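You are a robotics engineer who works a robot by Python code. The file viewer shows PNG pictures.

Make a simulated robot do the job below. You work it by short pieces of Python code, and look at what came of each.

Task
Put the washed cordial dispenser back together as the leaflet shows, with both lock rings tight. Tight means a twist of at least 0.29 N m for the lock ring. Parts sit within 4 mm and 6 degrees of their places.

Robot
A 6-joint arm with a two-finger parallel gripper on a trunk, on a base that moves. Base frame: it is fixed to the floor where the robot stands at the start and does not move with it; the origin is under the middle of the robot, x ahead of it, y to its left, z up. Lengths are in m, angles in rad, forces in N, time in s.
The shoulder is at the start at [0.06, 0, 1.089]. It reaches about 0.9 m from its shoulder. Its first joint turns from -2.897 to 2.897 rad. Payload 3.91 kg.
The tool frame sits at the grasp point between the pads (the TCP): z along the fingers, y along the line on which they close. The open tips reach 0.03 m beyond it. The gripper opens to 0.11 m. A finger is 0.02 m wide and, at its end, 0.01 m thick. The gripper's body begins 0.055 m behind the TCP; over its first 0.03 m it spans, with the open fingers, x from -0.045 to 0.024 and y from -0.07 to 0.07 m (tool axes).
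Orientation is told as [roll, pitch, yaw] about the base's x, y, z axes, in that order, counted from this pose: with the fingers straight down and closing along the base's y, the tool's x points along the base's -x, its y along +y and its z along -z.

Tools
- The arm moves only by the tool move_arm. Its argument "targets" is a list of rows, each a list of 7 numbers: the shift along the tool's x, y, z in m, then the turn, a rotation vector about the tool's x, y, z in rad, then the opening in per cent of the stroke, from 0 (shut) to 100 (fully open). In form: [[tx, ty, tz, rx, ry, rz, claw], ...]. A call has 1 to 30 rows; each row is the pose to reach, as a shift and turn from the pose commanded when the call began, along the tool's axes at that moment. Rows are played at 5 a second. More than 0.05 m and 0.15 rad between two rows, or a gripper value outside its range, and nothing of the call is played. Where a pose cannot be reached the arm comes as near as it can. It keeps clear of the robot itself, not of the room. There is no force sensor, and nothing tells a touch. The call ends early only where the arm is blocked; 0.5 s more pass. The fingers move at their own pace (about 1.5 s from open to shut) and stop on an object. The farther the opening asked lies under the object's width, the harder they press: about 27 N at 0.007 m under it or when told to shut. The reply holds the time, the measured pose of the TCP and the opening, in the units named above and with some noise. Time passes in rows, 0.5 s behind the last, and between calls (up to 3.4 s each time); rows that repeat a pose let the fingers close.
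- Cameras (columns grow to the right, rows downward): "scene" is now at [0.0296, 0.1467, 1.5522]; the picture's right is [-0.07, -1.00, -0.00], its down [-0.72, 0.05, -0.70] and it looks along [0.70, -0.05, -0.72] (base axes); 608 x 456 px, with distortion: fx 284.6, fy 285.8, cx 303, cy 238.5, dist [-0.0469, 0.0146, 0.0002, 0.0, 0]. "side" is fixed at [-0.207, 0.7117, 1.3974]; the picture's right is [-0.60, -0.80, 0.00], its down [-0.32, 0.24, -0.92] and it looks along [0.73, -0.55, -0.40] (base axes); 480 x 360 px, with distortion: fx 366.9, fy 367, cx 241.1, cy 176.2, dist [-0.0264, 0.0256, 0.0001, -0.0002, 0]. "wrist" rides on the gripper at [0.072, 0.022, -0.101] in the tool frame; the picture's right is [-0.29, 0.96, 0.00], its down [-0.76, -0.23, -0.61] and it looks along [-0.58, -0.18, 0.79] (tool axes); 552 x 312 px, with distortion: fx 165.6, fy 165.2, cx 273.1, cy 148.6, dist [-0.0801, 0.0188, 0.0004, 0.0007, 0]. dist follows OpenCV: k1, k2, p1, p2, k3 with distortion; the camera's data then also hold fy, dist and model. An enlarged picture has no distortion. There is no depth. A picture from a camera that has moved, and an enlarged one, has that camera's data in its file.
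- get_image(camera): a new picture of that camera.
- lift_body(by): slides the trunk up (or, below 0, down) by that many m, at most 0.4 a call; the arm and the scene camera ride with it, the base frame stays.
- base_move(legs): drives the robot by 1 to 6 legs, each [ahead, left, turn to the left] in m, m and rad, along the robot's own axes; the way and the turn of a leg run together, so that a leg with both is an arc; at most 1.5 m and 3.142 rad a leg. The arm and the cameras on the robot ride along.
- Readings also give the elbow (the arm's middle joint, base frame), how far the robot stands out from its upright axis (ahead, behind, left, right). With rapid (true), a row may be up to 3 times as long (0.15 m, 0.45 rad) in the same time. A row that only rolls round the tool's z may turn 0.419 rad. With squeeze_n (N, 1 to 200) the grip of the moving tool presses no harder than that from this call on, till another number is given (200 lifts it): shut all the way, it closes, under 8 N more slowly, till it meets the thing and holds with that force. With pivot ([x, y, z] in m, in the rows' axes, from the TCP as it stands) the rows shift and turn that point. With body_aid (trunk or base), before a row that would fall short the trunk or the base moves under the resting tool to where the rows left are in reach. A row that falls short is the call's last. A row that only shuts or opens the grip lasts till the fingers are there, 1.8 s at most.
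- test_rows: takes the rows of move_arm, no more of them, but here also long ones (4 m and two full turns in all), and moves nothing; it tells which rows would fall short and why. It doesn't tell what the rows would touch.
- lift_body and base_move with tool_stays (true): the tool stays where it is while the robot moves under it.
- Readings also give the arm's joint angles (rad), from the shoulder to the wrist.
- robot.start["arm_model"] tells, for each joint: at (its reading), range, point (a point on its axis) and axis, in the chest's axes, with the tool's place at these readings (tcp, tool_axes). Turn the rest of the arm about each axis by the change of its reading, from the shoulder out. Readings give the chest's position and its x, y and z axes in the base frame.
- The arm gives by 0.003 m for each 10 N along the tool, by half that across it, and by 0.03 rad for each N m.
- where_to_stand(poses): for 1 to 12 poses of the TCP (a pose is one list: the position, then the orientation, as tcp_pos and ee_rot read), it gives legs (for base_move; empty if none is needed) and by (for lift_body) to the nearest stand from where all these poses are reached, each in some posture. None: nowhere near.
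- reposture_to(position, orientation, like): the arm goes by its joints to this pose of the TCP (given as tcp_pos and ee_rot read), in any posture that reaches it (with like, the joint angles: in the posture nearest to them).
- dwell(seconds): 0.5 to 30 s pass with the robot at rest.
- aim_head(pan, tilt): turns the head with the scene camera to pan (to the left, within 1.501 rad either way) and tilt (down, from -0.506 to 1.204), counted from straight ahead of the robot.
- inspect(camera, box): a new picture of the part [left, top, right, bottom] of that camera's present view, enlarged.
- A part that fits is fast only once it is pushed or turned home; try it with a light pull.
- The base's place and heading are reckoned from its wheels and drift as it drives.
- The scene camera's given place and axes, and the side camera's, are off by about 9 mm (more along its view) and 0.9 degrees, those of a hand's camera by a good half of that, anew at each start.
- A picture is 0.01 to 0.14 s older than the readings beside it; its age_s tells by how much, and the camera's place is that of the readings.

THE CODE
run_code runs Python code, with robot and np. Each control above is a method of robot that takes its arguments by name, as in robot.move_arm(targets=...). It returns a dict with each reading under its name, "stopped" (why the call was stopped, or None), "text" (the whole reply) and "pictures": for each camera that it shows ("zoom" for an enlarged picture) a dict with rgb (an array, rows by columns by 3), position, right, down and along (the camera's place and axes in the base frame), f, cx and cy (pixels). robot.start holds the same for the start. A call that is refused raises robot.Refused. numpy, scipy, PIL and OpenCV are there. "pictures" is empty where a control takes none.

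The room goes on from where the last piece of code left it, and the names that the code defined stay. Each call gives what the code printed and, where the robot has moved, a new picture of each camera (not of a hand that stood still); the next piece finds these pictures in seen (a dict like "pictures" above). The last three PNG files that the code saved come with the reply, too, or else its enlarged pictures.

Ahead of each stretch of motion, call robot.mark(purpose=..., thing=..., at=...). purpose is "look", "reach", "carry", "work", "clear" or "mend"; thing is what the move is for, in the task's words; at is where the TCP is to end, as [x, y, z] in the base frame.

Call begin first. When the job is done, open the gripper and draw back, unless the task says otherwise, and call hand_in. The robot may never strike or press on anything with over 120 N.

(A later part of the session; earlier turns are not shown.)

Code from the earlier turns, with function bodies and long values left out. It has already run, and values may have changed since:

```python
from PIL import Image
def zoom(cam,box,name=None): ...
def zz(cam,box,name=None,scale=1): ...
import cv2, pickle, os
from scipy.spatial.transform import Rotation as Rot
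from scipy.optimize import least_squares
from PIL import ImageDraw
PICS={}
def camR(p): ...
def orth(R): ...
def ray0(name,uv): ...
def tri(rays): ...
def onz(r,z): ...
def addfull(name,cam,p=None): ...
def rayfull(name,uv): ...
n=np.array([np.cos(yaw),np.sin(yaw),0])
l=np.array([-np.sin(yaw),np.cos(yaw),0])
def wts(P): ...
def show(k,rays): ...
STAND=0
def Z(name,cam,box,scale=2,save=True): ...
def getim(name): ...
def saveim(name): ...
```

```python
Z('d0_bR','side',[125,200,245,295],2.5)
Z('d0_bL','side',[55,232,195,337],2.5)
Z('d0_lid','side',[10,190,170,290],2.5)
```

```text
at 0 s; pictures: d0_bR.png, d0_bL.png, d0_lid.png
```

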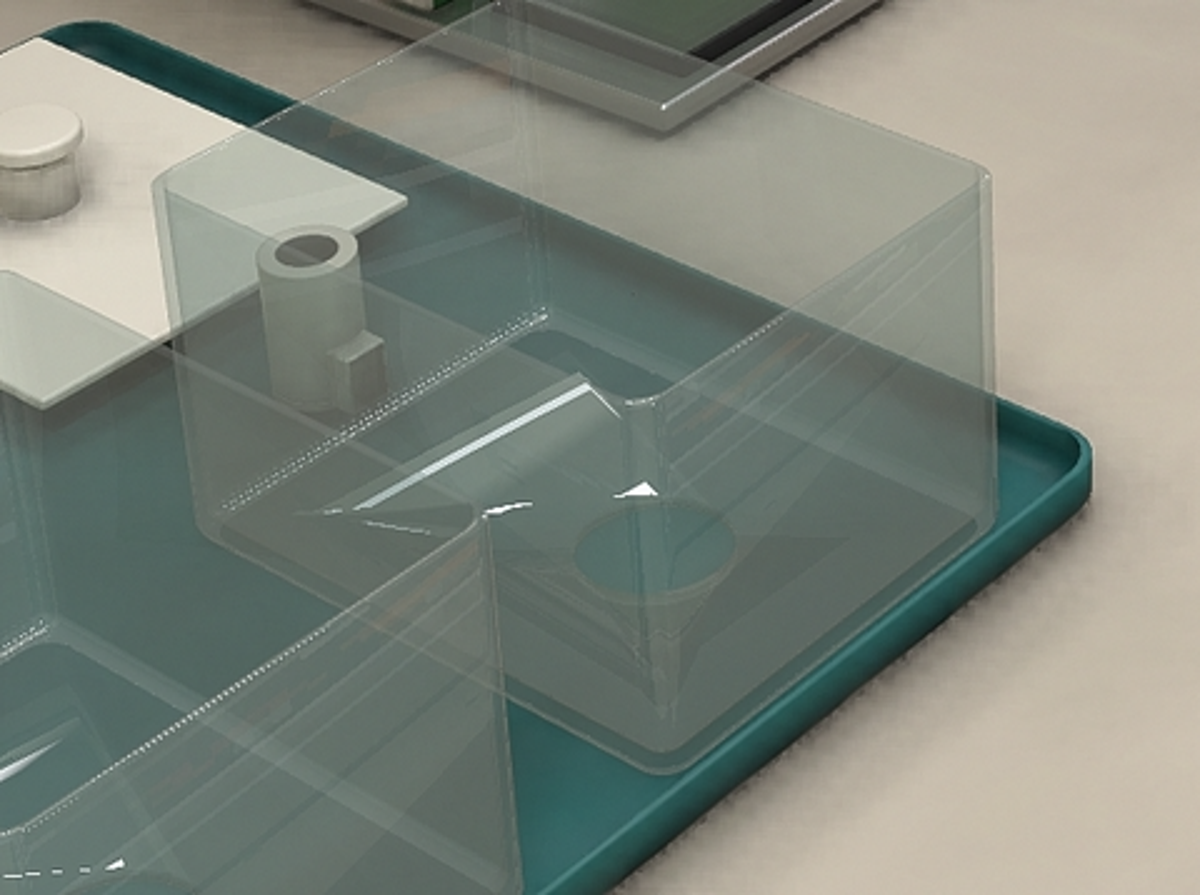

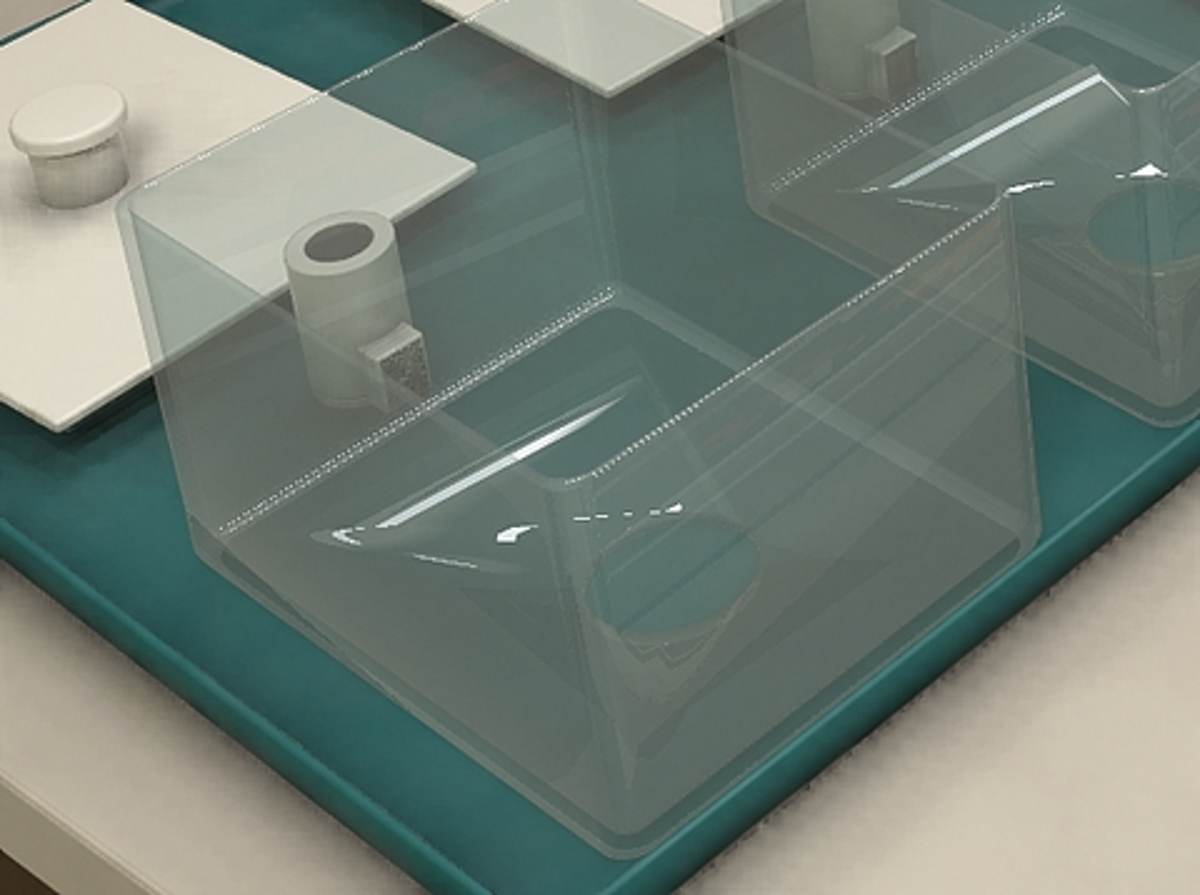

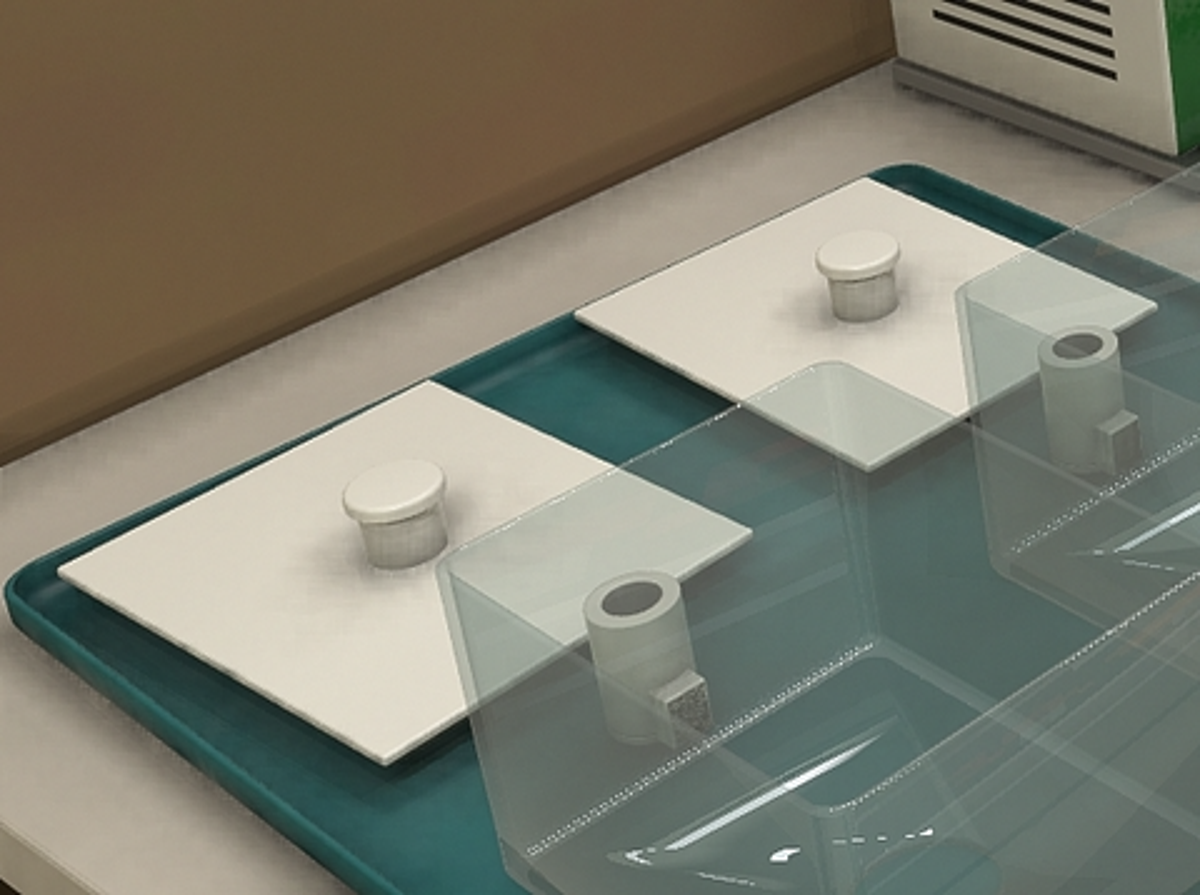

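```python
CAL={'scene':np.zeros(6),'side':np.zeros(6),'wrist':np.zeros(6)}
ST={0:np.zeros(3)}   # true = Rz(th)@reported + (x,y)
def Rz(a): return np.array([[np.cos(a),-np.sin(a),0],[np.sin(a),np.cos(a),0],[0,0,1]])
def Ry(a): return np.array([[np.cos(a),0,np.sin(a)],[0,1,0],[-np.sin(a),0,np.cos(a)]])
def Rx(a): return np.array([[1,0,0],[0,np.cos(a),-np.sin(a)],[0,np.sin(a),np.cos(a)]])
def campose(name,CAL_=None,ST_=None):
    p=PICS[name]; C=CAL_ or CAL; S=ST_ or ST
    if 'R0' not in p: p['R0']=orth(camR(p))
    e=C[p['cam']]; R=p['R0']; o=np.array(p['position'])+R@e[:3]; R=R@cv2.Rodrigues(e[3:6])[0]
    if p['cam']!='side':
        s=S[p['stand']]; Q=Rz(s[2]); o=Q@o+np.array([s[0],s[1],0]); R=Q@R
    return o,R
def proj(name,X,pose=None):
    p=PICS[name]; o,R=pose if pose is not None else campose(name); Y=(np.asarray(X,float)-o)@R; s=p['scale']
    u=p['f']*Y[...,0]/Y[...,2]+p['cx']; v=p['f']*Y[...,1]/Y[...,2]+p['cy']
    return np.stack([(u+0.5)*s-0.5,(v+0.5)*s-0.5],-1)
def ray(name,uv):
    p=PICS[name]; s=p['scale']; o,R=campose(name)
    d=R@np.array([((uv[0]+0.5)/s-0.5-p['cx'])/p['f'],((uv[1]+0.5)/s-0.5-p['cy'])/p['f'],1.])
    return o,d/np.linalg.norm(d)
OBS={}
def ob(pic,**kw):
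    for k,v in kw.items(): OBS.setdefault(k,{})[pic]=np.array(v,float)
ob('s0_top',shL=(333,177),shR=(845,74),gTL=(197,702),gTR=(1204,460),r1=(200,670),r2=(695,551),r3=(727,545),r4=(1179,435),r5=(91,409))
ob('d0_top',shL=(337,129),shR=(618,44),gTL=(397,475),gTR=(925,253),r1=(385,459),r2=(659,345),r4=(900,246),r5=(122,384))
ob('s0_plate',gBL=(78,478),gBR=(1000,230),fL1=(137,490),fL2=(529,385),fL3=(630,568),fL4=(219,687),fR1=(617,356),fR2=(979,259),fR3=(1101,430),fR4=(723,541))
ob('d_base',fL2=(575,519),fL3=(705,560),fR1=(608,499),fR2=(750,420),fR3=(877,455),fR4=(740,537),gBL=(359,620),gBR=(744,415))
ob('s0_t1',whA=(470,147),imA=(728,156),piA=(868,213),riA=(417,293),riB=(927,399),whB=(1088,776),gA1=(831,77),gA2=(1097,10),gA4=(958,230))
ob('d0_t1',whA=(422,311),imA=(634,292),piA=(838,230),riA=(499,405),riB=(1003,353),gA1=(654,230),gA2=(822,141))
ob('s0_t2',piB=(805,318),imB=(372,684),whB=(233,826),gaB=(583,324),gA2=(238,80),gA3=(362,224),gA4=(103,295),gB1=(601,600),gB2=(805,494),gB3=(1020,638),gB4=(820,756))
ob('d0_t2',piB=(688,100),imB=(600,449),whB=(617,522),gaA=(461,731),gaB=(487,214),gB1=(701,361),gB2=(765,279),gB3=(1011,313))
ob('s0_t3',gaA=(254,618),whB=(555,475),imB=(694,331))
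ob('w0_t',gaA=(837,199),whB=(665,322),imB=(539,424),riB=(696,526),gB1=(395,494),gB2=(270,570),gB3=(173,512),gB4=(297,427))
ob('s0_lid',lL1=(67,380),lL2=(490,264),lL3=(545,630),lL4=(70,778),lR1=(664,222),lR2=(1046,132),lR3=(1128,474),lR4=(701,586),knL=(264,450),knR=(866,290),tapL=(267,735),tapR=(898,562))
ob('d0_lid',lL1=(58,570),lL2=(428,380),lL3=(751,532),lL4=(385,760),lR1=(575,313),lR2=(866,177),lR3=(1156,305),lR4=(869,467),knL=(394,486),knR=(858,251),tapL=(633,598),tapR=(1078,346))
ob('s_under',k1=(762,611),k4=(634,672)); ob('w_under',k1=(541,270),k4=(679,166)); ob('d_under',k1=(287,686))
LEVEL=[['shL','shR'],['gTL','gTR'],['gBL','gBR'],['r1','r2','r3','r4','r5'],['fL1','fL2','fL3','fL4','fR1','fR2','fR3','fR4'],['whA','whB'],['imA','imB'],['piA','piB'],['riA','riB'],['gaA','gaB'],['lL1','lL2','lL3','lL4','lR1','lR2','lR3','lR4'],['knL','knR'],['tapL','tapR'],['k1','k4']]
VERT=[('gTL','gBL'),('gTR','gBR')]
PT={}; EXTRA=[]
def BA(verbose=True,thr=3.0):
    from scipy.sparse import lil_matrix
    inlev={k for g in LEVEL for k in g}
    names=[k for k in OBS if len({(PICS[p]['cam'],tuple(np.round(PICS[p]['position'],2))) for p in OBS[k]})>=2 or k in inlev]
    for k in names:
        if k not in PT:
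            if len({tuple(np.round(PICS[p]['position'],2)) for p in OBS[k]})>=2: PT[k]=tri([ray(p,uv) for p,uv in OBS[k].items()])[0]
    for k in names:
        if k not in PT:
            g=[g for g in LEVEL if k in g][0]; z=np.mean([PT[j][2] for j in g if j in PT]); p,uv=list(OBS[k].items())[0]; PT[k]=onz(ray(p,uv),z)
    sts=[s for s in ST if s!=0]; cams=['scene','side','wrist']
    x0=np.concatenate([CAL[c] for c in cams]+[ST[s] for s in sts]+[PT[k] for k in names]); off=18+3*len(sts); idx={k:i for i,k in enumerate(names)}
    bypic={}
    for k in names:
        for p,uv in OBS[k].items(): bypic.setdefault(p,[]).append((idx[k],uv))
    bp={p:(np.array([i for i,_ in v]),np.array([uv for _,uv in v])) for p,v in bypic.items()}
    sig=np.concatenate([[.005,.005,.008,.009,.009,.009]]*2+[[.003,.003,.005,.005,.005,.005]])
    def unpack(x):
        C={c:x[6*i:6*i+6] for i,c in enumerate(cams)}; S={0:np.zeros(3)}; S.update({s:x[18+3*i:21+3*i] for i,s in enumerate(sts)})
        return C,S,x[off:].reshape(-1,3)
    def res(x):
        C,S,P=unpack(x); r=[x[:18]/sig, x[18:off]/0.05]
        for p,(ii,uv) in bp.items():
            w=PICS[p].get('sig',1.5 if PICS[p]['cam']!='wrist' else 2.5)
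            r.append(((proj(p,P[ii],campose(p,C,S))-uv)/w).ravel())
        for g in LEVEL:
            z=np.array([P[idx[k],2] for k in g if k in idx]); r.append((z-z.mean())/0.0003)
        for a,b in VERT: r.append((P[idx[a],:2]-P[idx[b],:2])/0.0007)
        for f in EXTRA: r.append(np.ravel(f(C,S,lambda k:P[idx[k]])))
        return np.concatenate(r)
    sol=least_squares(res,x0,loss='soft_l1',f_scale=2.0,x_scale=0.003)
    C,S,P=unpack(sol.x); CAL.update(C); ST.update(S)
    for k in names: PT[k]=P[idx[k]].copy()
    cov=np.linalg.inv(sol.jac.T@sol.jac); sd=np.sqrt(np.diag(cov))
    if verbose:
        for i,c in enumerate(cams): print(c,np.round(CAL[c]*1000,1),'+-',np.round(sd[6*i:6*i+6]*1000,1))
        for s in sts: print('stand',s,np.round(ST[s]*1000,1))
        al=[]
        for p,(ii,uv) in bp.items():
            e=proj(p,P[ii])-uv; al+=list(np.linalg.norm(e,axis=1))
            for i,ee in zip(ii,e):
                if np.linalg.norm(ee)>thr: print('  big',p,names[i],np.round(ee,1))
        print('rms px',np.sqrt(np.mean(np.square(al))), 'sd shL',np.round(1000*sd[off+3*idx['shL']:off+3*idx['shL']+3],1))
BA()
for k,v in PT.items(): print(k,v)
```

```text
scene [-2.9 -2.7  0.3 -1.7 -2.7 -5.6] +- [3.  2.8 4.1 2.6 2.8 2.8]
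side [ 1.6  0.6  1.8 -6.5 -1.  -0. ] +- [4.1 3.4 6.2 1.5 3.4 2.2]
wrist [-0.6 -0.5  0.   0.3 -0.3  2.1] +- [2.9 2.6 4.  3.4 4.1 3.4]
rms px 0.9585310855926116 sd shL [6.  4.3 3.9]
shL [0.8428 0.2508 1.089 ]
shR [0.8893 0.1133 1.0891]
gTL [0.7326 0.2898 1.0029]
gTR [0.8258 0.0162 1.0029]
r1 [0.7422 0.2893 1.0056]
r2 [0.7868 0.1598 1.0057]
r4 [0.8343 0.0226 1.0055]
r5 [0.8646 0.3305 1.0056]
gBL [0.7328 0.2902 0.8715]
gBR [0.8258 0.0158 0.8714]
fL2 [0.7598 0.1612 0.8754]
fL3 [0.6843 0.135  0.8754]
fR1 [0.7708 0.1353 0.8754]
fR2 [0.8081 0.0242 0.8755]
fR3 [ 0.7316 -0.0025  0.8755]
fR4 [0.6934 0.1087 0.8755]
whA [ 0.7657 -0.2143  0.8951]
imA [ 0.7745 -0.3005  0.8788]
piA [ 0.7113 -0.3095  0.9126]
riA [ 0.7024 -0.1811  0.8967]
riB [ 0.6527 -0.3095  0.8966]
whB [ 0.5233 -0.3014  0.8952]
gA1 [ 0.8142 -0.348   0.8747]
gA2 [ 0.8429 -0.4455  0.8734]
piB [ 0.6814 -0.5291  0.9126]
imB [ 0.5808 -0.3701  0.8788]
gaB [ 0.7255 -0.504   0.8712]
gB1 [ 0.6113 -0.4514  0.8741]
gB2 [ 0.6566 -0.54    0.8644]
gB3 [ 0.5978 -0.5698  0.8652]
gB4 [ 0.5518 -0.481   0.8758]
gaA [ 0.5012 -0.2232  0.8711]
lL1 [0.6809 0.7047 0.8752]
lL2 [0.7279 0.5829 0.8752]
lL3 [0.5691 0.5221 0.8751]
lL4 [0.5224 0.6435 0.8752]
lR1 [0.7445 0.5283 0.8752]
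lR2 [0.783  0.4036 0.8752]
lR3 [0.6207 0.3543 0.8752]
lR4 [0.5826 0.4784 0.8752]
knL [0.6244 0.6132 0.8999]
knR [0.6826 0.4414 0.9   ]
tapL [0.5119 0.5722 0.9056]
tapR [0.5639 0.4082 0.9056]
k1 [ 0.4676 -0.1503  0.1579]
k4 [0.3874 0.0743 0.1579]
r3 [0.7893 0.1512 1.0056]
fL1 [0.7231 0.2727 0.8754]
fL4 [0.6469 0.2464 0.8754]
at 0 s; pictures: none, as the robot has not moved
```

```python
def frame():
    global YAW,n,l,O,RD
    d=(PT['gTL']-PT['gTR'])+(PT['gBL']-PT['gBR'])+(PT['r1']-PT['r4'])
    YAW=np.arctan2(d[1],d[0])-np.pi/2; RD=Rz(YAW); n=RD[:,0]; l=RD[:,1]
    O=(PT['shL']+PT['shR'])/2; O[2]=0
frame()
def toD(x): return (np.asarray(x)-O)@RD
def frD(x): return O+np.asarray(x,float)@RD.T
print(np.degrees(YAW),O,O@n,O@l)
for k in ['shL','shR','gTL','gTR','gBL','r1','r2','r3','r4','r5','fL1','fL2','fL3','fL4','fR1','fR2','fR3','fR4','k1','k4']: print(k,toD(PT[k]))
def T(*a):
    x,e=tri([ray(a[i],a[i+1]) for i in range(0,len(a),2)]); return x,e
def P(pic,uv,z): return onz(ray(pic,uv),z)
print('bowl R top corners')
for a,b in [((172,170),(156,183)),((690,36),None),((808,566),(989,173)),((212,738),(640,404))]:
    if b: x,e=T('s0_bR',a,'d0_bR',b); print(toD(x),e)
for a,b in [((243,148),(120,198)),((738,512),(1006,193)),((172,685),(560,487))]:
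    x,e=T('s0_bL',a,'d0_bL',b); print('L',toD(x),e)
x,e=T('s0_bR',(587,657),'d0_bR',(656,550)); print('holeR',toD(x),e)
x,e=T('s0_bL',(631,568),'d0_bL',(675,577)); print('holeL',toD(x),e)
print('tap',toD(PT['tapR']),toD(PT['tapL']))
print('lid',[toD(PT['lR%d'%i]) for i in (1,2,3,4)],toD(PT['knR']))
# shelves
for z in (0.145,0.155):
    print(z,[ toD(P('s_under',uv,z)) for uv in [(295,880),(610,722),(990,535)]],[toD(P('w_under',uv,z)) for uv in [(500,262),(700,100),(830,0)]])
print('table edge',[toD(P('s_under',uv,0.859)) for uv in [(5,822),(600,562),(1100,340)]])
print('wall',[toD(P('s0_lid',uv,0.859)) for uv in [(0,236),(940,0)]])
```

```text
18.857068938476072 [0.8661 0.1821 0.    ] 0.8784193411886848 -0.10760257118358141
shL [0.0002 0.0726 1.089 ]
shR [-0.0002 -0.0726  1.0891]
gTL [-0.0914  0.145   1.0029]
gTR [-0.0917 -0.144   1.0029]
gBL [-0.0912  0.1454  0.8715]
r1 [-0.0826  0.1415  1.0056]
r2 [-0.0822  0.0045  1.0057]
r3 [-0.0826 -0.0044  1.0056]
r4 [-0.0816 -0.1407  1.0055]
r5 [0.0466 0.1409 1.0056]
fL1 [-0.106   0.1319  0.8754]
fL2 [-0.1073  0.0146  0.8754]
fL3 [-0.1872  0.0142  0.8754]
fL4 [-0.1867  0.1317  0.8754]
fR1 [-0.1052 -0.0135  0.8754]
fR2 [-0.1059 -0.1307  0.8755]
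fR3 [-0.1869 -0.1312  0.8755]
fR4 [-0.1871 -0.0136  0.8755]
k1 [-0.4845 -0.1858  0.1579]
k4 [-0.4878  0.0527  0.1579]
bowl R top corners
[-0.2348  0.3748  0.9646] [0.2, 0.2]
[-0.4015  0.256   0.9643] [0.5, 0.5]
[-0.3968  0.38    0.965 ] [0.4, 0.4]
L [-0.2316  0.5469  0.9664] [0.0, 0.0]
L [-0.3951  0.4268  0.9624] [0.1, 0.1]
L [-0.3921  0.5519  0.9639] [0.2, 0.2]
holeR [-0.3378  0.3159  0.862 ] [0.2, 0.2]
holeL [-0.3335  0.4877  0.8621] [0.2, 0.2]
tap [-0.2128  0.3116  0.9056] [-0.209   0.4836  0.9056]
lid [array([-0.0032,  0.367 ,  0.8752]), array([-0.007 ,  0.2365,  0.8752]), array([-0.1765,  0.2422,  0.8752]), array([-0.1724,  0.372 ,  0.8752])] [-0.0898  0.3047  0.9   ]
0.145 [array([-0.544 ,  0.5947,  0.145 ]), array([-0.5348,  0.1148,  0.145 ]), array([-0.5256, -0.6435,  0.145 ])] [array([-0.5326, -0.2345,  0.145 ]), array([-0.5438,  0.1082,  0.145 ]), array([-0.5442,  0.2863,  0.145 ])]
0.155 [array([-0.5458,  0.5922,  0.155 ]), array([-0.5367,  0.1157,  0.155 ]), array([-0.5275, -0.6372,  0.155 ])] [array([-0.5347, -0.2347,  0.155 ]), array([-0.5458,  0.1049,  0.155 ]), array([-0.5462,  0.2815,  0.155 ])]
table edge [array([-0.5622,  0.6024,  0.859 ]), array([-0.5536,  0.1389,  0.859 ]), array([-0.5389, -0.4595,  0.859 ])]
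wall [array([0.0965, 0.5865, 0.859 ]), array([0.1021, 0.2603, 0.859 ])]
at 0 s; pictures: none, as the robot has not moved
```

```python
AM=robot.start['arm_model']; Q0=np.array(AM['at']); JP=np.array(AM['point']); JA=np.array(AM['axis']); JR=np.array(AM['range'])
R_HOME=np.diag([-1.,1,-1])
def fk(q):
    R=np.eye(3); t=np.zeros(3); pts=[]
    for i in range(7):
        pts.append(R@JP[i]+t)
        if i==2: continue
        a=JA[i]/np.linalg.norm(JA[i]); Ri=cv2.Rodrigues(a*(q[i]-Q0[i]))[0]; ti=JP[i]-Ri@JP[i]
        t=R@ti+t; R=R@Ri
    return R@np.array(AM['tcp'])+t, R@orth(np.array(AM['tool_axes']).T), pts
def rpy2R(e): return Rz(e[2])@Ry(e[1])@Rx(e[0])@R_HOME
def R2rpy(R): return Rot.from_matrix(R@R_HOME.T).as_euler('xyz')
def rv(R): return Rot.from_matrix(R).as_rotvec()
def ik(p,R,q0):
    I=[0,1,3,4,5,6]
    def f(x):
        q=np.zeros(7); q[I]=x; pp,RR,_=fk(q); return np.concatenate([pp-p,0.2*rv(R.T@RR)])
    lo=JR[I,0]; hi=JR[I,1]
    s=least_squares(f,np.clip(np.array(q0)[I],lo+1e-6,hi-1e-6),bounds=(lo,hi)); q=np.zeros(7); q[I]=s.x
    return q,np.linalg.norm(s.fun)
r=robot.get_image(camera='wrist'); print({k:v for k,v in r.items() if k!='pictures'})
p0=np.array(robot.start['tcp_pos']); R0=rpy2R(robot.start['ee_rot'])
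sh=np.array([0.06,-0.0006,1.089])
for rr in (0.66,0.68,0.69,0.695,0.70,0.71):
    tgt=np.array([0.06+rr,0,0.95]); row=[*(R0.T@(tgt-p0)),0,0,0,100]
    print(rr,robot.test_rows(targets=[list(map(float,row))])['text'].replace('\n',' | '), ik(tgt-[0,0,1.0887],R_HOME,[0,1,0,0.8,0,1.3,0]))
```

```text
{'stopped': None, 'text': 'taken', 'taken': ''}
0.66 every row is in reach (array([ 0.0004,  1.2322,  0.    ,  0.4989,  0.0003,  1.4108, -0.0004]), np.float64(1.3664245739195197e-12))
0.68 every row is in reach (array([ 0.0004,  1.3319,  0.    ,  0.2965,  0.0003,  1.5134, -0.0003]), np.float64(4.5160089142031466e-10))
0.69 every row is in reach (array([ 0.0004,  1.4027,  0.    ,  0.1518,  0.0003,  1.5873, -0.0003]), np.float64(6.211438486926387e-10))
0.695 every row is in reach (array([ 0.0004,  1.4539,  0.    ,  0.0465,  0.0003,  1.6415, -0.0003]), np.float64(3.1362659329502003e-09))
0.7 would fall short: row 1 (row 1: joint 3 at its end (1 is at the shoulder); short by 0.005 m and 0.0 rad; the last pose is in reach with the trunk moved by 0.05 m; with body_aid the robot looks for a place from which the rows are in reach) (array([ 0.0004,  1.4598,  0.    ,  0.0349,  0.0003,  1.6357, -0.0003]), np.float64(0.003183711127756499))
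0.71 would fall short: row 1 (row 1: joint 3 at its end (1 is at the shoulder); short by 0.018 m and 0.0 rad; no clear posture reaches the last pose from here; it does with the base 0.1 m ahead and 0.0 to the left; it does with the tool turned by [0.367, -0.367, 0.0] rad about the base axes; with body_aid the robot looks for a place from which the rows are in reach) (array([ 0.0004,  1.4606,  0.    ,  0.0349,  0.0003,  1.61  , -0.0003]), np.float64(0.010145024160706395))
at 0 s; pictures: scene, wrist, side
```

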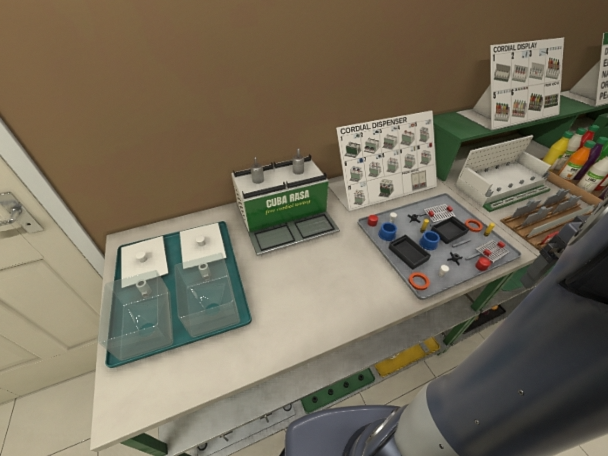

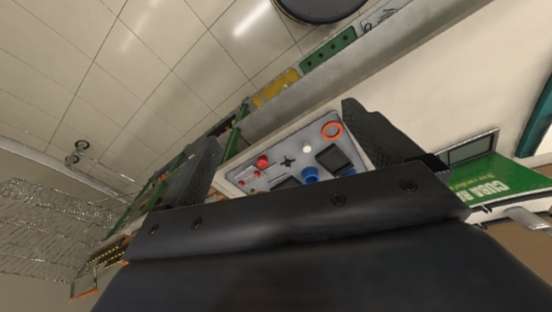

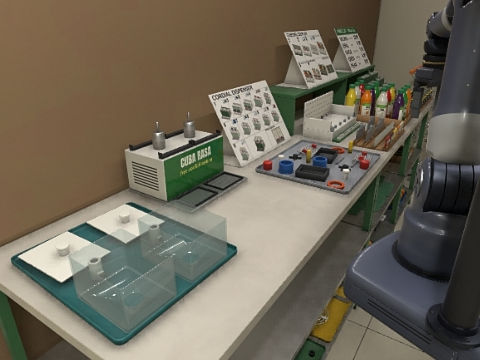

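```python
from scipy.ndimage import map_coordinates, gaussian_filter
def circ(c,r,R=np.eye(3),a0=0,a1=2*np.pi,N=48):
    a=np.linspace(a0,a1,N); return np.asarray(c)+np.stack([r*np.cos(a),r*np.sin(a),0*a],1)@R.T
def seg(a,b,N=12,tr=0.08): 
    t=np.linspace(tr,1-tr,N)[:,None]; return np.asarray(a)*(1-t)+np.asarray(b)*t
def cyl(pic,c,r,z0,z1,R=np.eye(3),top='full',bot='near',sides=True):
    # c base point, z along R[:,2]
    o=campose(pic)[0]; c=np.asarray(c,float); d=R.T@(o-c); a=np.arctan2(d[1],d[0]); h=np.arccos(min(0.999,r/np.hypot(d[0],d[1]))); ax=R[:,2]; out=[]
    for z,m in ((z1,top),(z0,bot)):
        if m=='full': out.append(circ(c+ax*z,r,R))
        elif m=='near': out.append(circ(c+ax*z,r,R,a-h*.9,a+h*.9,24))
        elif m=='far': out.append(circ(c+ax*z,r,R,a+h*1.1,a+2*np.pi-h*1.1,24))
    if sides:
        for s in (-1,1):
            e=R@np.array([r*np.cos(a+s*h),r*np.sin(a+s*h),0]); out.append(seg(c+e+ax*z0,c+e+ax*z1,12,0.12))
    return out
def smooth(pic):
    p=PICS[pic]
    if 'sm' not in p: p['sm']=gaussian_filter(np.sqrt(p['rgb'].astype(np.float32)+4)*16,(0.8,0.8,0))
    return p['sm']
def edges(pic,curves,rad,minG=1.5):
    sm=smooth(pic); s=PICS[pic]['scale']; H,W,_=sm.shape; U=[];Nn=[];G=[]
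    t=np.arange(-rad-1,rad+1.01,0.25)
    for cv in curves:
        uv=(proj(pic,cv)+0.5)/s-0.5; tg=np.gradient(uv,axis=0); tg/=np.linalg.norm(tg,axis=1)[:,None]+1e-9; nn=np.stack([-tg[:,1],tg[:,0]],1)
        prof=0
        for k in (-1.5,0,1.5):
            xy=uv[:,None]+tg[:,None]*k+nn[:,None]*t[None,:,None]
            prof=prof+np.stack([map_coordinates(sm[...,c],[xy[...,1],xy[...,0]],order=1,mode='nearest') for c in range(3)],-1)/3
        g=np.linalg.norm(prof[:,4:]-prof[:,:-4],axis=-1); tt=t[2:-2]
        g=gaussian_filter(g,(0,1.5)); i=np.argmax(g*np.exp(-0.5*(tt/(1.2*rad))**2),1); gm=g[np.arange(len(i)),i]
        ok=(gm>minG)&(i>0)&(i<len(tt)-1)&(uv[:,0]>2)&(uv[:,0]<W-3)&(uv[:,1]>2)&(uv[:,1]<H-3)
        U.append(uv+nn*tt[i][:,None]);Nn.append(nn);G.append(ok*1.0)
    return np.concatenate(U),np.concatenate(Nn),np.concatenate(G)
def fit(model,x0,pics,rads=(5,3,2),prior=None,verbose=False,minG=1.5):
    x=np.array(x0,float); xp=x.copy(); poses={p:campose(p) for p in pics}
    for rad in rads:
        E={p:edges(p,model(x,p),rad,minG) for p in pics}
        def res(y):
            r=[]
            for p in pics:
                U,Nn,G=E[p]; s=PICS[p]['scale']; uv=(proj(p,np.concatenate(model(y,p)),poses[p])+0.5)/s-0.5
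                r.append(G*np.sum((uv-U)*Nn,1))
            if prior is not None: r.append((y-xp)/np.array(prior))
            return np.concatenate(r)
        sol=least_squares(res,x,loss='cauchy',f_scale=0.7,x_scale=0.001,diff_step=None); x=sol.x
    r=res(x); fit.q=float(np.mean(np.abs(r[r!=0])<0.8))
    return x
def overlay(pic,curves,name=None,crop=None,up=1,col=(0,255,255)):
    im=getim(pic)
    if crop is not None: im=im.crop(crop)
    if up!=1: im=im.resize((int(im.width*up),int(im.height*up)),Image.BICUBIC)
    dr=ImageDraw.Draw(im); o=np.array(crop[:2]) if crop is not None else 0
    for cv in curves:
        for q in (proj(pic,cv)-o+0.5)*up-0.5: dr.ellipse([q[0]-0.8,q[1]-0.8,q[0]+0.8,q[1]+0.8],fill=col)
    if name: im.save(name+'.png')
    return im
ZT=0.8615
def m_gasket(x,p): return cyl(p,[x[0],x[1],0],x[3],x[2]-x[5],x[2],sides=False)+[circ([x[0],x[1],x[2]],x[4])]
def m_ring(x,p): return cyl(p,[x[0],x[1],0],x[3],x[2]-0.03,x[2],bot=None)+[circ([x[0],x[1],x[2]],x[4])]+cyl(p,[x[0],x[1],0],x[5],x[2]-x[6],x[2]-x[6]+0.003,top=None,sides=False)
def m_cyl(x,p): return cyl(p,[x[0],x[1],0],x[3],x[2]-x[4],x[2],top='far')
def m_imp(x,p): return cyl(p,[x[0],x[1],0],x[3],x[2]-x[5],x[2])+[circ([x[0],x[1],x[2]],x[4])]
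def m_white(x,p): return cyl(p,[x[0],x[1],0],x[3],x[2]-0.007,x[2]-0.0005,top='far')+cyl(p,[x[0],x[1],0],x[4],x[2]-x[5],x[2]-0.015,top=None)
def m_post(x,p): return cyl(p,[x[0],x[1],0],x[3],x[2],x[2]+0.047,top=None)+cyl(p,[x[0],x[1],0],x[4],x[5]-0.022,x[5],top='far',bot=None)
F={}
def dofit(k,m,x0,pics,**kw):
    x=fit(m,x0,pics,**kw); F[k]=(m,x,pics); print(k,np.round(toD(x[:3])*1000,1),np.round(x[3:]*1000,1),round(fit.q,2))
dofit('gaA',m_gasket,[*PT['gaA'],.028,.0195,.009],['s0_t3','d0_t2','w0_t'])
dofit('gaB',m_gasket,[*PT['gaB'],.028,.0195,.009],['s0_t2','d0_t2'])
dofit('riA',m_ring,[*PT['riA'],.0265,.02,.029,.035],['s0_t1','d0_t1'])
dofit('riB',m_ring,[*PT['riB'],.0265,.02,.029,.035],['s0_t1','d0_t1'])
dofit('piA',m_cyl,[*PT['piA'],.007,.051],['s0_t1','d0_t1'])
dofit('piB',m_cyl,[*PT['piB'],.007,.051],['s0_t2','d0_t2'])
dofit('imA',m_imp,[*PT['imA'],.009,.004,.017],['s0_t1','d0_t1'])
dofit('imB',m_imp,[*PT['imB'],.009,.004,.017],['s0_t3','d0_t2'])
dofit('whA',m_white,[*PT['whA'],.011,.007,.033],['s0_t1','d0_t1'])
dofit('whB',m_white,[*PT['whB'],.011,.007,.033],['s0_t3','d0_t2'])
dofit('reA',m_cyl,[*T('s0_t1',(229,178),'d0_t1',(221,398))[0],.016,.028],['s0_t1','d0_t1'])
dofit('reB',m_cyl,[*T('s0_t3',(1038,400),'d0_t2',(896,393))[0],.016,.028],['s0_t3','d0_t2'])
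dofit('poL',m_post,[*PT['shL'][:2],1.0056,.019,.0035,1.089],['s0_top','d0_top'])
dofit('poR',m_post,[*PT['shR'][:2],1.0056,.019,.0035,1.089],['s0_top','d0_top'])
for pic in ['s0_t1','d0_t2','d0_top']:
    overlay(pic,[c for k,(m,x,ps) in F.items() if pic in ps for c in m(x,pic)],'ov_'+pic)
```

```text
gaA [-475.8 -266.   870.7] [28.7 20.3  9.3] 0.91
gaB [-353.8 -605.6  870.2] [28.7 20.3  9.4] 0.89
riA [-271.8 -291.6  895.3] [26.2 20.4 29.6 34.6] 0.99
riB [-360.1 -397.4  895.5] [26.2 20.5 29.6 34.7] 0.92
piA [-305.2 -415.7  912.7] [ 7.6 51.2] 0.98
piB [-404.8 -613.6  912.7] [ 7.6 51.1] 1.0
imA [-242.3 -427.4  878.4] [ 9.8  4.2 17.8] 0.95
imB [-448.2 -430.8  878.4] [ 9.8  4.3 18. ] 0.88
whA [-221.8 -344.3  894.8] [11.8  7.7 33. ] 0.8
whB [-480.2 -348.3  895. ] [11.8  7.8 33.1] 0.89
reA [-202.6 -274.8  887.3] [17.  26.8] 1.0
reB [-504.6 -488.2  887.8] [17.  26.8] 0.93
poL [  -0.7   73.4 1005. ] [  19.8    1.5 1088.9] 0.9
poR [  -1.   -71.7 1005.2] [  19.8    1.4 1089.1] 0.94
at 0 s; pictures: ov_s0_t1.png, ov_d0_t2.png, ov_d0_top.png
```

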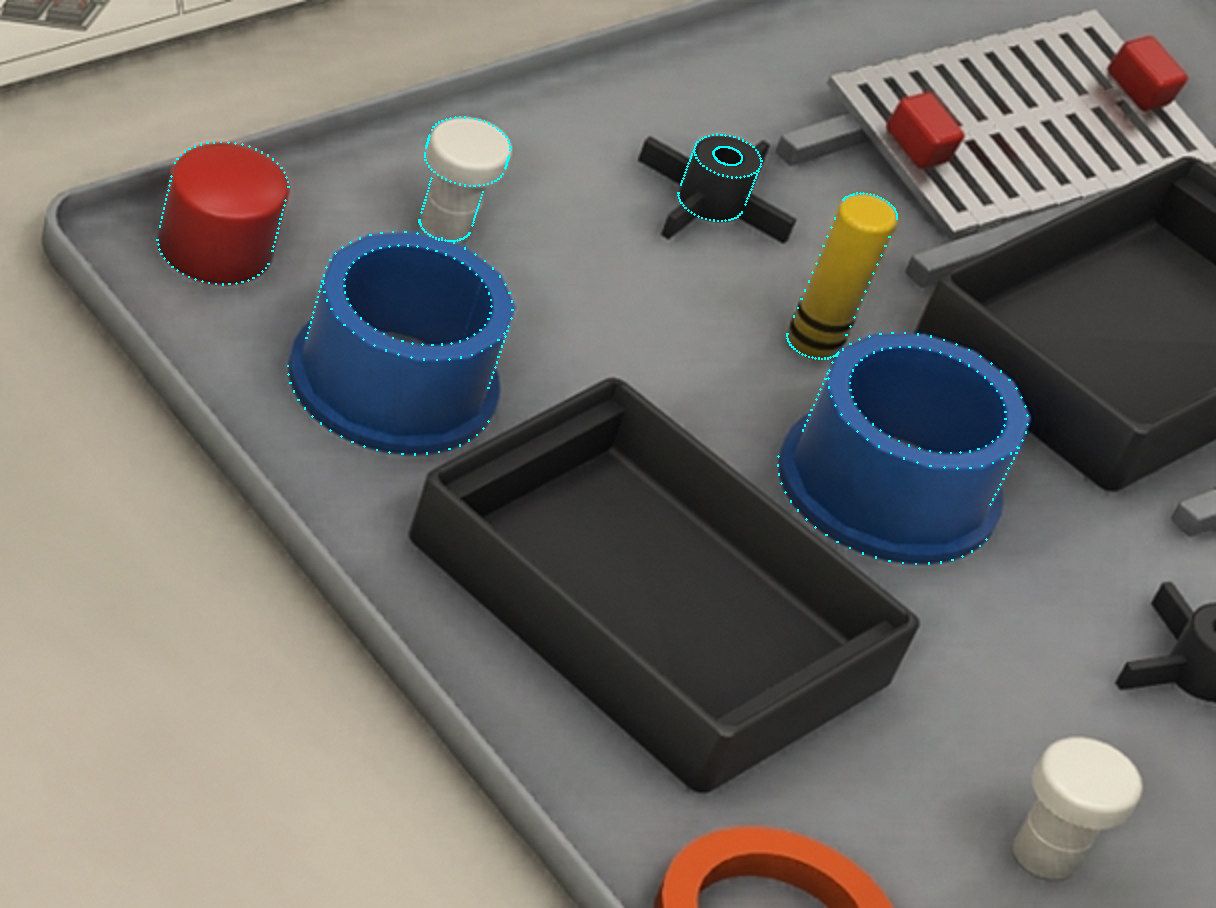

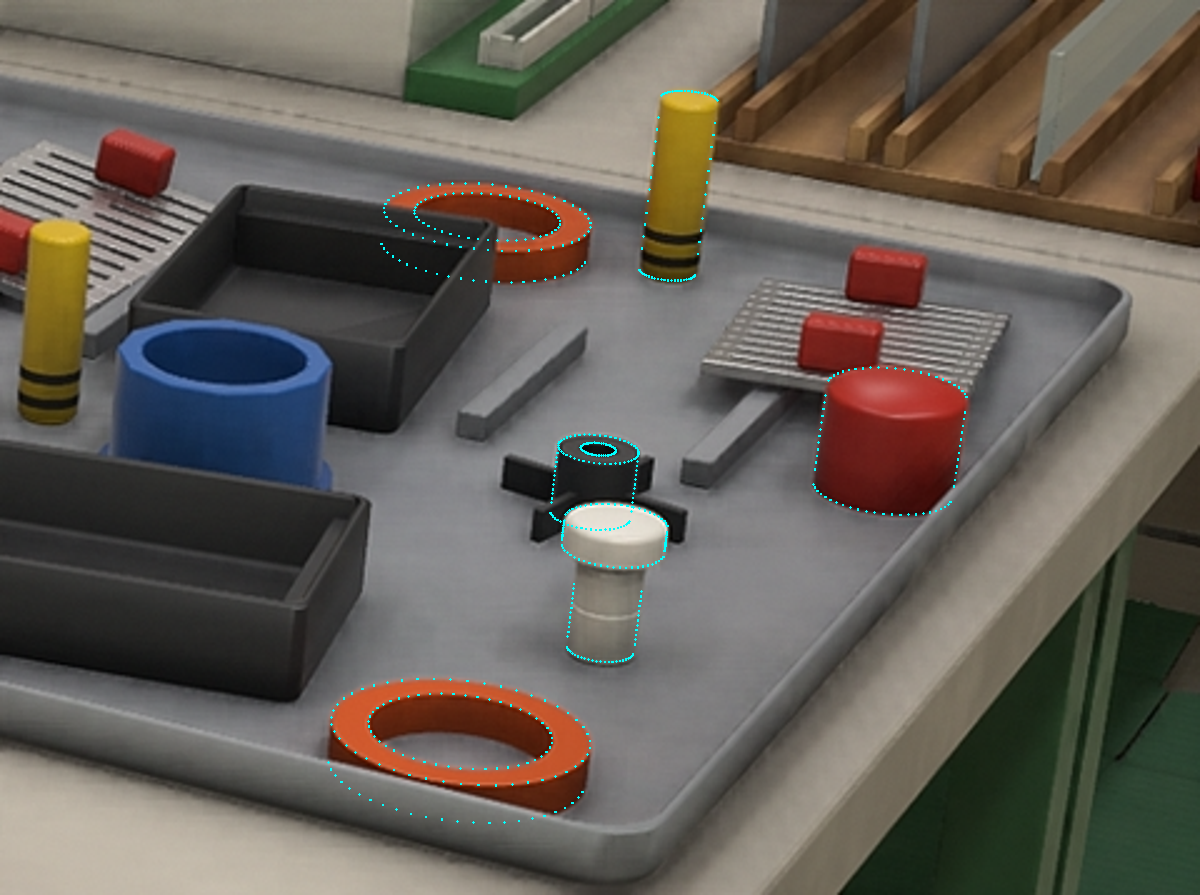

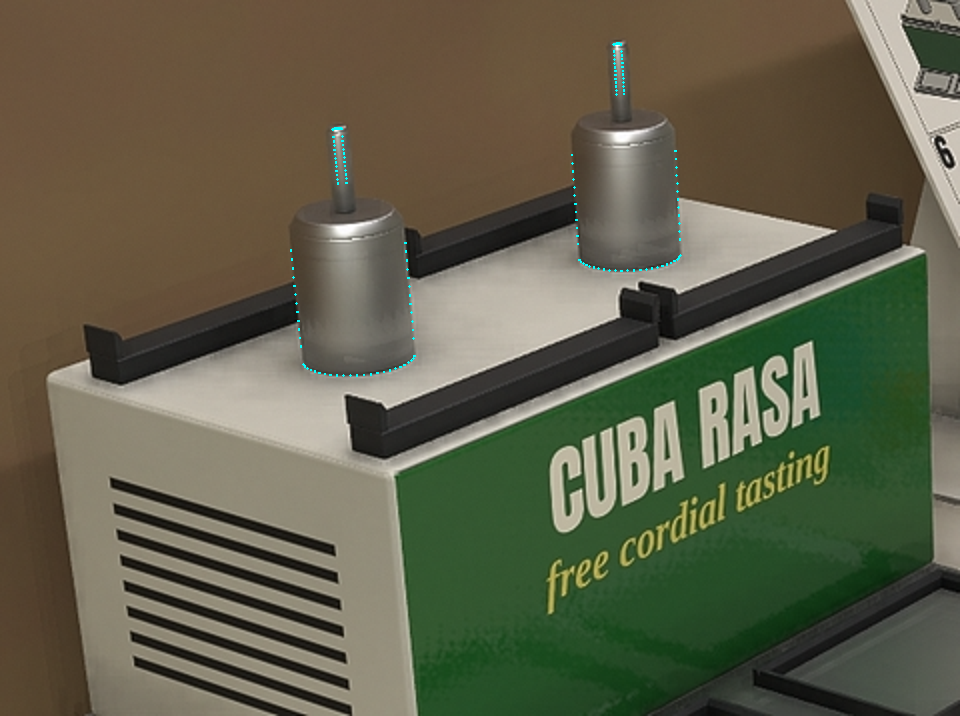

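```python
def rect(c,R,a,b,z=0,which=(0,1,2,3),N=14,tr=0.1):
    C=[np.asarray(c)+R@np.array([sx*a/2,sy*b/2,z]) for sx,sy in ((1,1),(1,-1),(-1,-1),(-1,1))]
    return [seg(C[i],C[(i+1)%4],N,tr) for i in which]   # 0:+x side,1:-y side,2:-x side,3:+y side
def boxsil(pic,c,R,a,b,z0,z1,tr=0.1):
    d=R.T@(campose(pic)[0]-np.asarray(c)); vis=[d[0]>a/2,d[1]<-b/2,d[0]<-a/2,d[1]>b/2]
    return vis
def m_drip(x,p):
    c=np.array([x[0],x[1],0]);R=Rz(x[3]); vis=boxsil(p,c,R,x[4],x[5],0,0)
    return rect(c,R,x[4],x[5],x[2],[i for i in range(4) if not vis[i]])+rect(c,R,x[4],x[5],x[2]-x[6],[i for i in range(4) if vis[i]])
ca=[T('s0_t1',a,'d0_t1',b)[0] for a,b in [((612,379),(722,432)),((918,621),(1147,496)),((724,733),(1079,606)),((430,474),(635,530))]]
cb=[T('s0_t2',a,'d0_t2',b)[0] for a,b in [((331,225),(241,184)),((531,362),(496,222)),((284,490),(398,347)),((88,345),(132,303))]]
for c in (ca,cb): print([np.round(toD(q)*1000) for q in c])
d=ca[0]-ca[1]; dofit('drA',m_drip,[*np.mean(ca,0),np.arctan2(d[1],d[0])-np.pi/2,.072,.108,.025],['s0_t1','d0_t1'])
d=cb[3]-cb[0]; dofit('drB',m_drip,[*np.mean(cb,0),np.arctan2(d[1],d[0])-np.pi/2,.072,.108,.025],['s0_t2','d0_t2'])
print('yaw rel D',np.degrees(F['drA'][1][3]-YAW),np.degrees(F['drB'][1][3]-YAW))
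# grate: pose 6 + size
def gR(x): return Rz(x[3])@Ry(x[4])@Rx(x[5])
def m_grate(x,p):
    return rect(x[:3],gR(x),x[6],x[7],0)
gb=[PT['gB%d'%i] for i in (1,2,3,4)]; d=gb[0]-gb[1]
print([np.round(toD(q)*1000,1) for q in gb],np.linalg.norm(gb[0]-gb[1]),np.linalg.norm(gb[1]-gb[2]),np.linalg.norm(gb[2]-gb[3]),np.linalg.norm(gb[3]-gb[0]))
print(toD(PT['gA1']),toD(PT['gA2']))
# handles
for k,(a,b) in {'A_left':(('s0_t1',(932,113)),('d0_t1',(783,213))),'A_right':(('s0_t1',(1155,56)),('d0_t1',(920,140))),'B_left':(('s0_t2',(753,630)),('d0_t2',(843,319))),'B_right':(('s0_t2',(921,539)),('d0_t2',(889,252)))}.items():
    x,e=T(*a,*b); print(k,np.round(toD(x)*1000,1),e)
print('tray rim',[np.round(toD(P(p,uv,0.872))*1000) for p,uv in [('s0_t1',(50,205)),('s0_t3',(290,818)),('s0_t2',(1152,665)),('s0_t3',(130,660)),('s0_t3',(700,652)),('s0_t2',(810,385)),('s0_t1',(400,100))]])
print('rim h',T('s0_t1',(48,215),'d0_t1',(44,490)))
print('bars',[np.round(toD(T('s0_t2',a,'d0_t2',b)[0])*1000) for a,b in [((327,568),(472,414)),((490,716),(698,462)),((540,489),(578,328))]])
for pic in ['s0_t1','s0_t2']:
    overlay(pic,[c for k,(m,x,ps) in F.items() if pic in ps and k[:2]=='dr' for c in m(x,pic)],'ov_'+pic,crop=(400,350,950,810) if pic=='s0_t1' else (40,200,560,570),up=1.5)
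```

```text
[array([-315., -329.,  887.]), array([-419., -349.,  887.]), array([-430., -278.,  886.]), array([-325., -262.,  886.])]
[array([-303., -546.,  887.]), array([-373., -557.,  887.]), array([-385., -454.,  885.]), array([-316., -442.,  886.])]
drA [-372.1 -305.2  886.4] [-1070.2    73.1   108.3    25.1] 0.97
drB [-343.2 -501.8  886. ] [459.4  73.3 107.4  25.2] 0.94
yaw rel D -80.17269010616658 7.46618736562016
[array([-445.8, -517.1,  874.1]), array([-431.6, -615.6,  864.4]), array([-496.9, -624.8,  865.2]), array([-511.7, -525.9,  875.8])] 0.09992964374763583 0.06593065325125544 0.10052293042286659 0.06650587899880062
[-0.2204 -0.4849  0.8747] [-0.2247 -0.5864  0.8734]
A_left [-256.  -490.4  885.6] [0.4, 0.4]
A_right [-259.6 -574.2  884.2] [0.7, 0.7]
B_left [-477.2 -531.1  888.4] [0.0, 0.0]
B_right [-465.5 -611.9  880.4] [0.0, 0.0]
tray rim [array([-178., -230.,  872.]), array([-528., -236.,  872.]), array([-521., -642.,  872.]), array([-476., -228.,  872.]), array([-527., -362.,  872.]), array([-402., -645.,  872.]), array([-177., -356.,  872.])]
rim h (array([ 0.7671, -0.0905,  0.8742]), [1.6, 1.6])
bars [array([-405., -460.,  869.]), array([-464., -463.,  868.]), array([-403., -542.,  867.])]
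at 0 s; pictures: ov_s0_t1.png, ov_s0_t2.png
```

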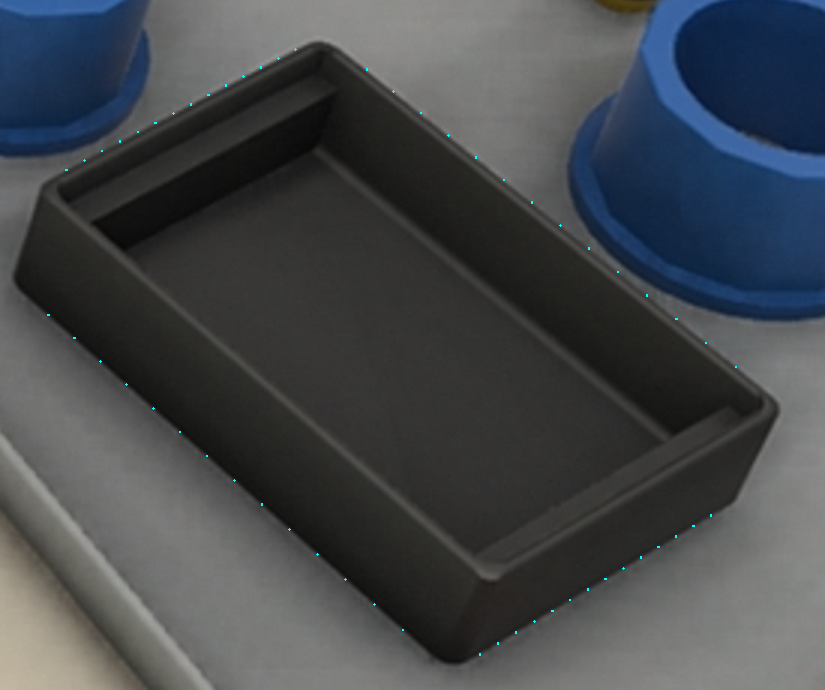

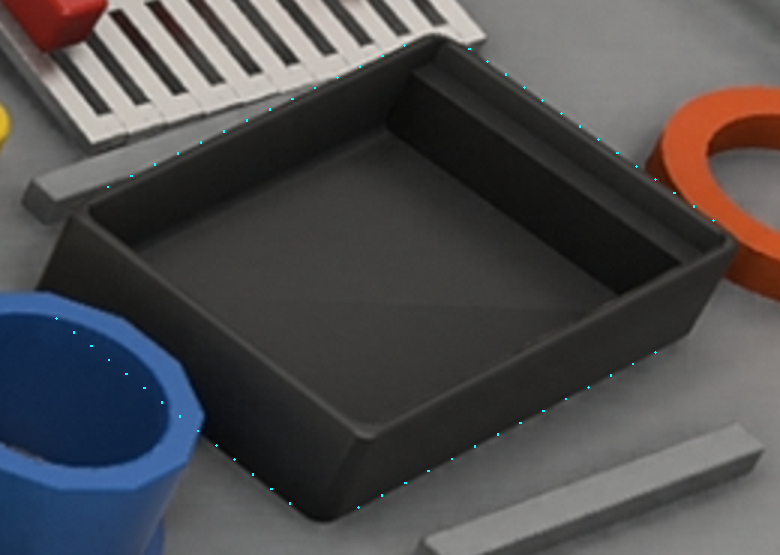

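```python
LOG=[]
def rd(r):
    global LAST
    LAST={k:v for k,v in r.items() if k not in('pictures','text')}; LAST['stand']=STAND; LOG.append(LAST); return r
def brief():
    print({k:LAST.get(k) for k in ['stopped','time_s','tcp_pos','ee_rot','opening','joint angles','trunk travel left (down, up)','robot x, y, heading','chest position']})
def leg_to(cur,tgt):
    th=tgt[2]-cur[2]; d=(Rz(cur[2]).T@np.array([tgt[0]-cur[0],tgt[1]-cur[1],0]))[:2]
    V=np.eye(2) if abs(th)<1e-6 else np.array([[np.sin(th),-(1-np.cos(th))],[1-np.cos(th),np.sin(th)]])/th
    a=np.linalg.solve(V,d); return [float(a[0]),float(a[1]),float(th)]
tg=frD([-0.850,-0.07,0]); leg=leg_to([0,0,0],[tg[0],tg[1],YAW]); print(tg,leg)
endtcp=tg+Rz(YAW)@np.array([0.297,-0.332,1.22])
robot.mark(purpose='reach',thing='drip tray',at=[float(v) for v in endtcp])
r=rd(robot.lift_body(by=0.058)); brief()
Z('w0b_t','wrist',[222,103,372,203],2.2,save=False); Z('s0b_top','scene',[222,150,330,231],save=False)
STAND=1; ST[1]=np.zeros(3)
r=rd(robot.base_move(legs=[leg])); print(r['text'])
```

```text
[ 0.0843 -0.1589  0.    ] [0.05738844443470052, -0.1713198732544793, 0.3291179402519595]
{'stopped': None, 'time_s': 1.3, 'tcp_pos': [0.2958, -0.3317, 1.2186], 'ee_rot': [0.001, -0.001, 0.001], 'opening': 0.11, 'joint angles': [0.951, 0.298, 0.0, 1.422, 0.0, 1.421, -0.951], 'trunk travel left (down, up)': [-0.587, 0.003], 'robot x, y, heading': [-0.001, 0.0005, -0.001], 'chest position': [-0.0001, -0.0009, 1.1476]}
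time_s: 3.1
tcp_pos: [0.471, -0.3874, 1.2175]
ee_rot: [-0.001, 0.0, 0.321]
opening: 0.11
joint angles: [0.951, 0.3, 0.0, 1.422, 0.0, 1.421, -0.951]
elbow: [0.205, -0.1934, 1.5042]
trunk travel left (down, up): [-0.587, 0.003]
robot x, y, heading: [0.0847, -0.1655, 0.322]
stands out: [0.35, 0.296, 0.296, 0.401]
chest position: [0.0858, -0.1659, 1.1473]
chest axes: [[0.9491, 0.3149, -0.0002], [-0.3149, 0.9491, 0.0003], [0.0003, -0.0002, 1.0]]
head pan, tilt: [-0.065, 0.799]
at 3 s; pictures: scene, wrist, side, 066_zoom.png, 067_zoom.png
```

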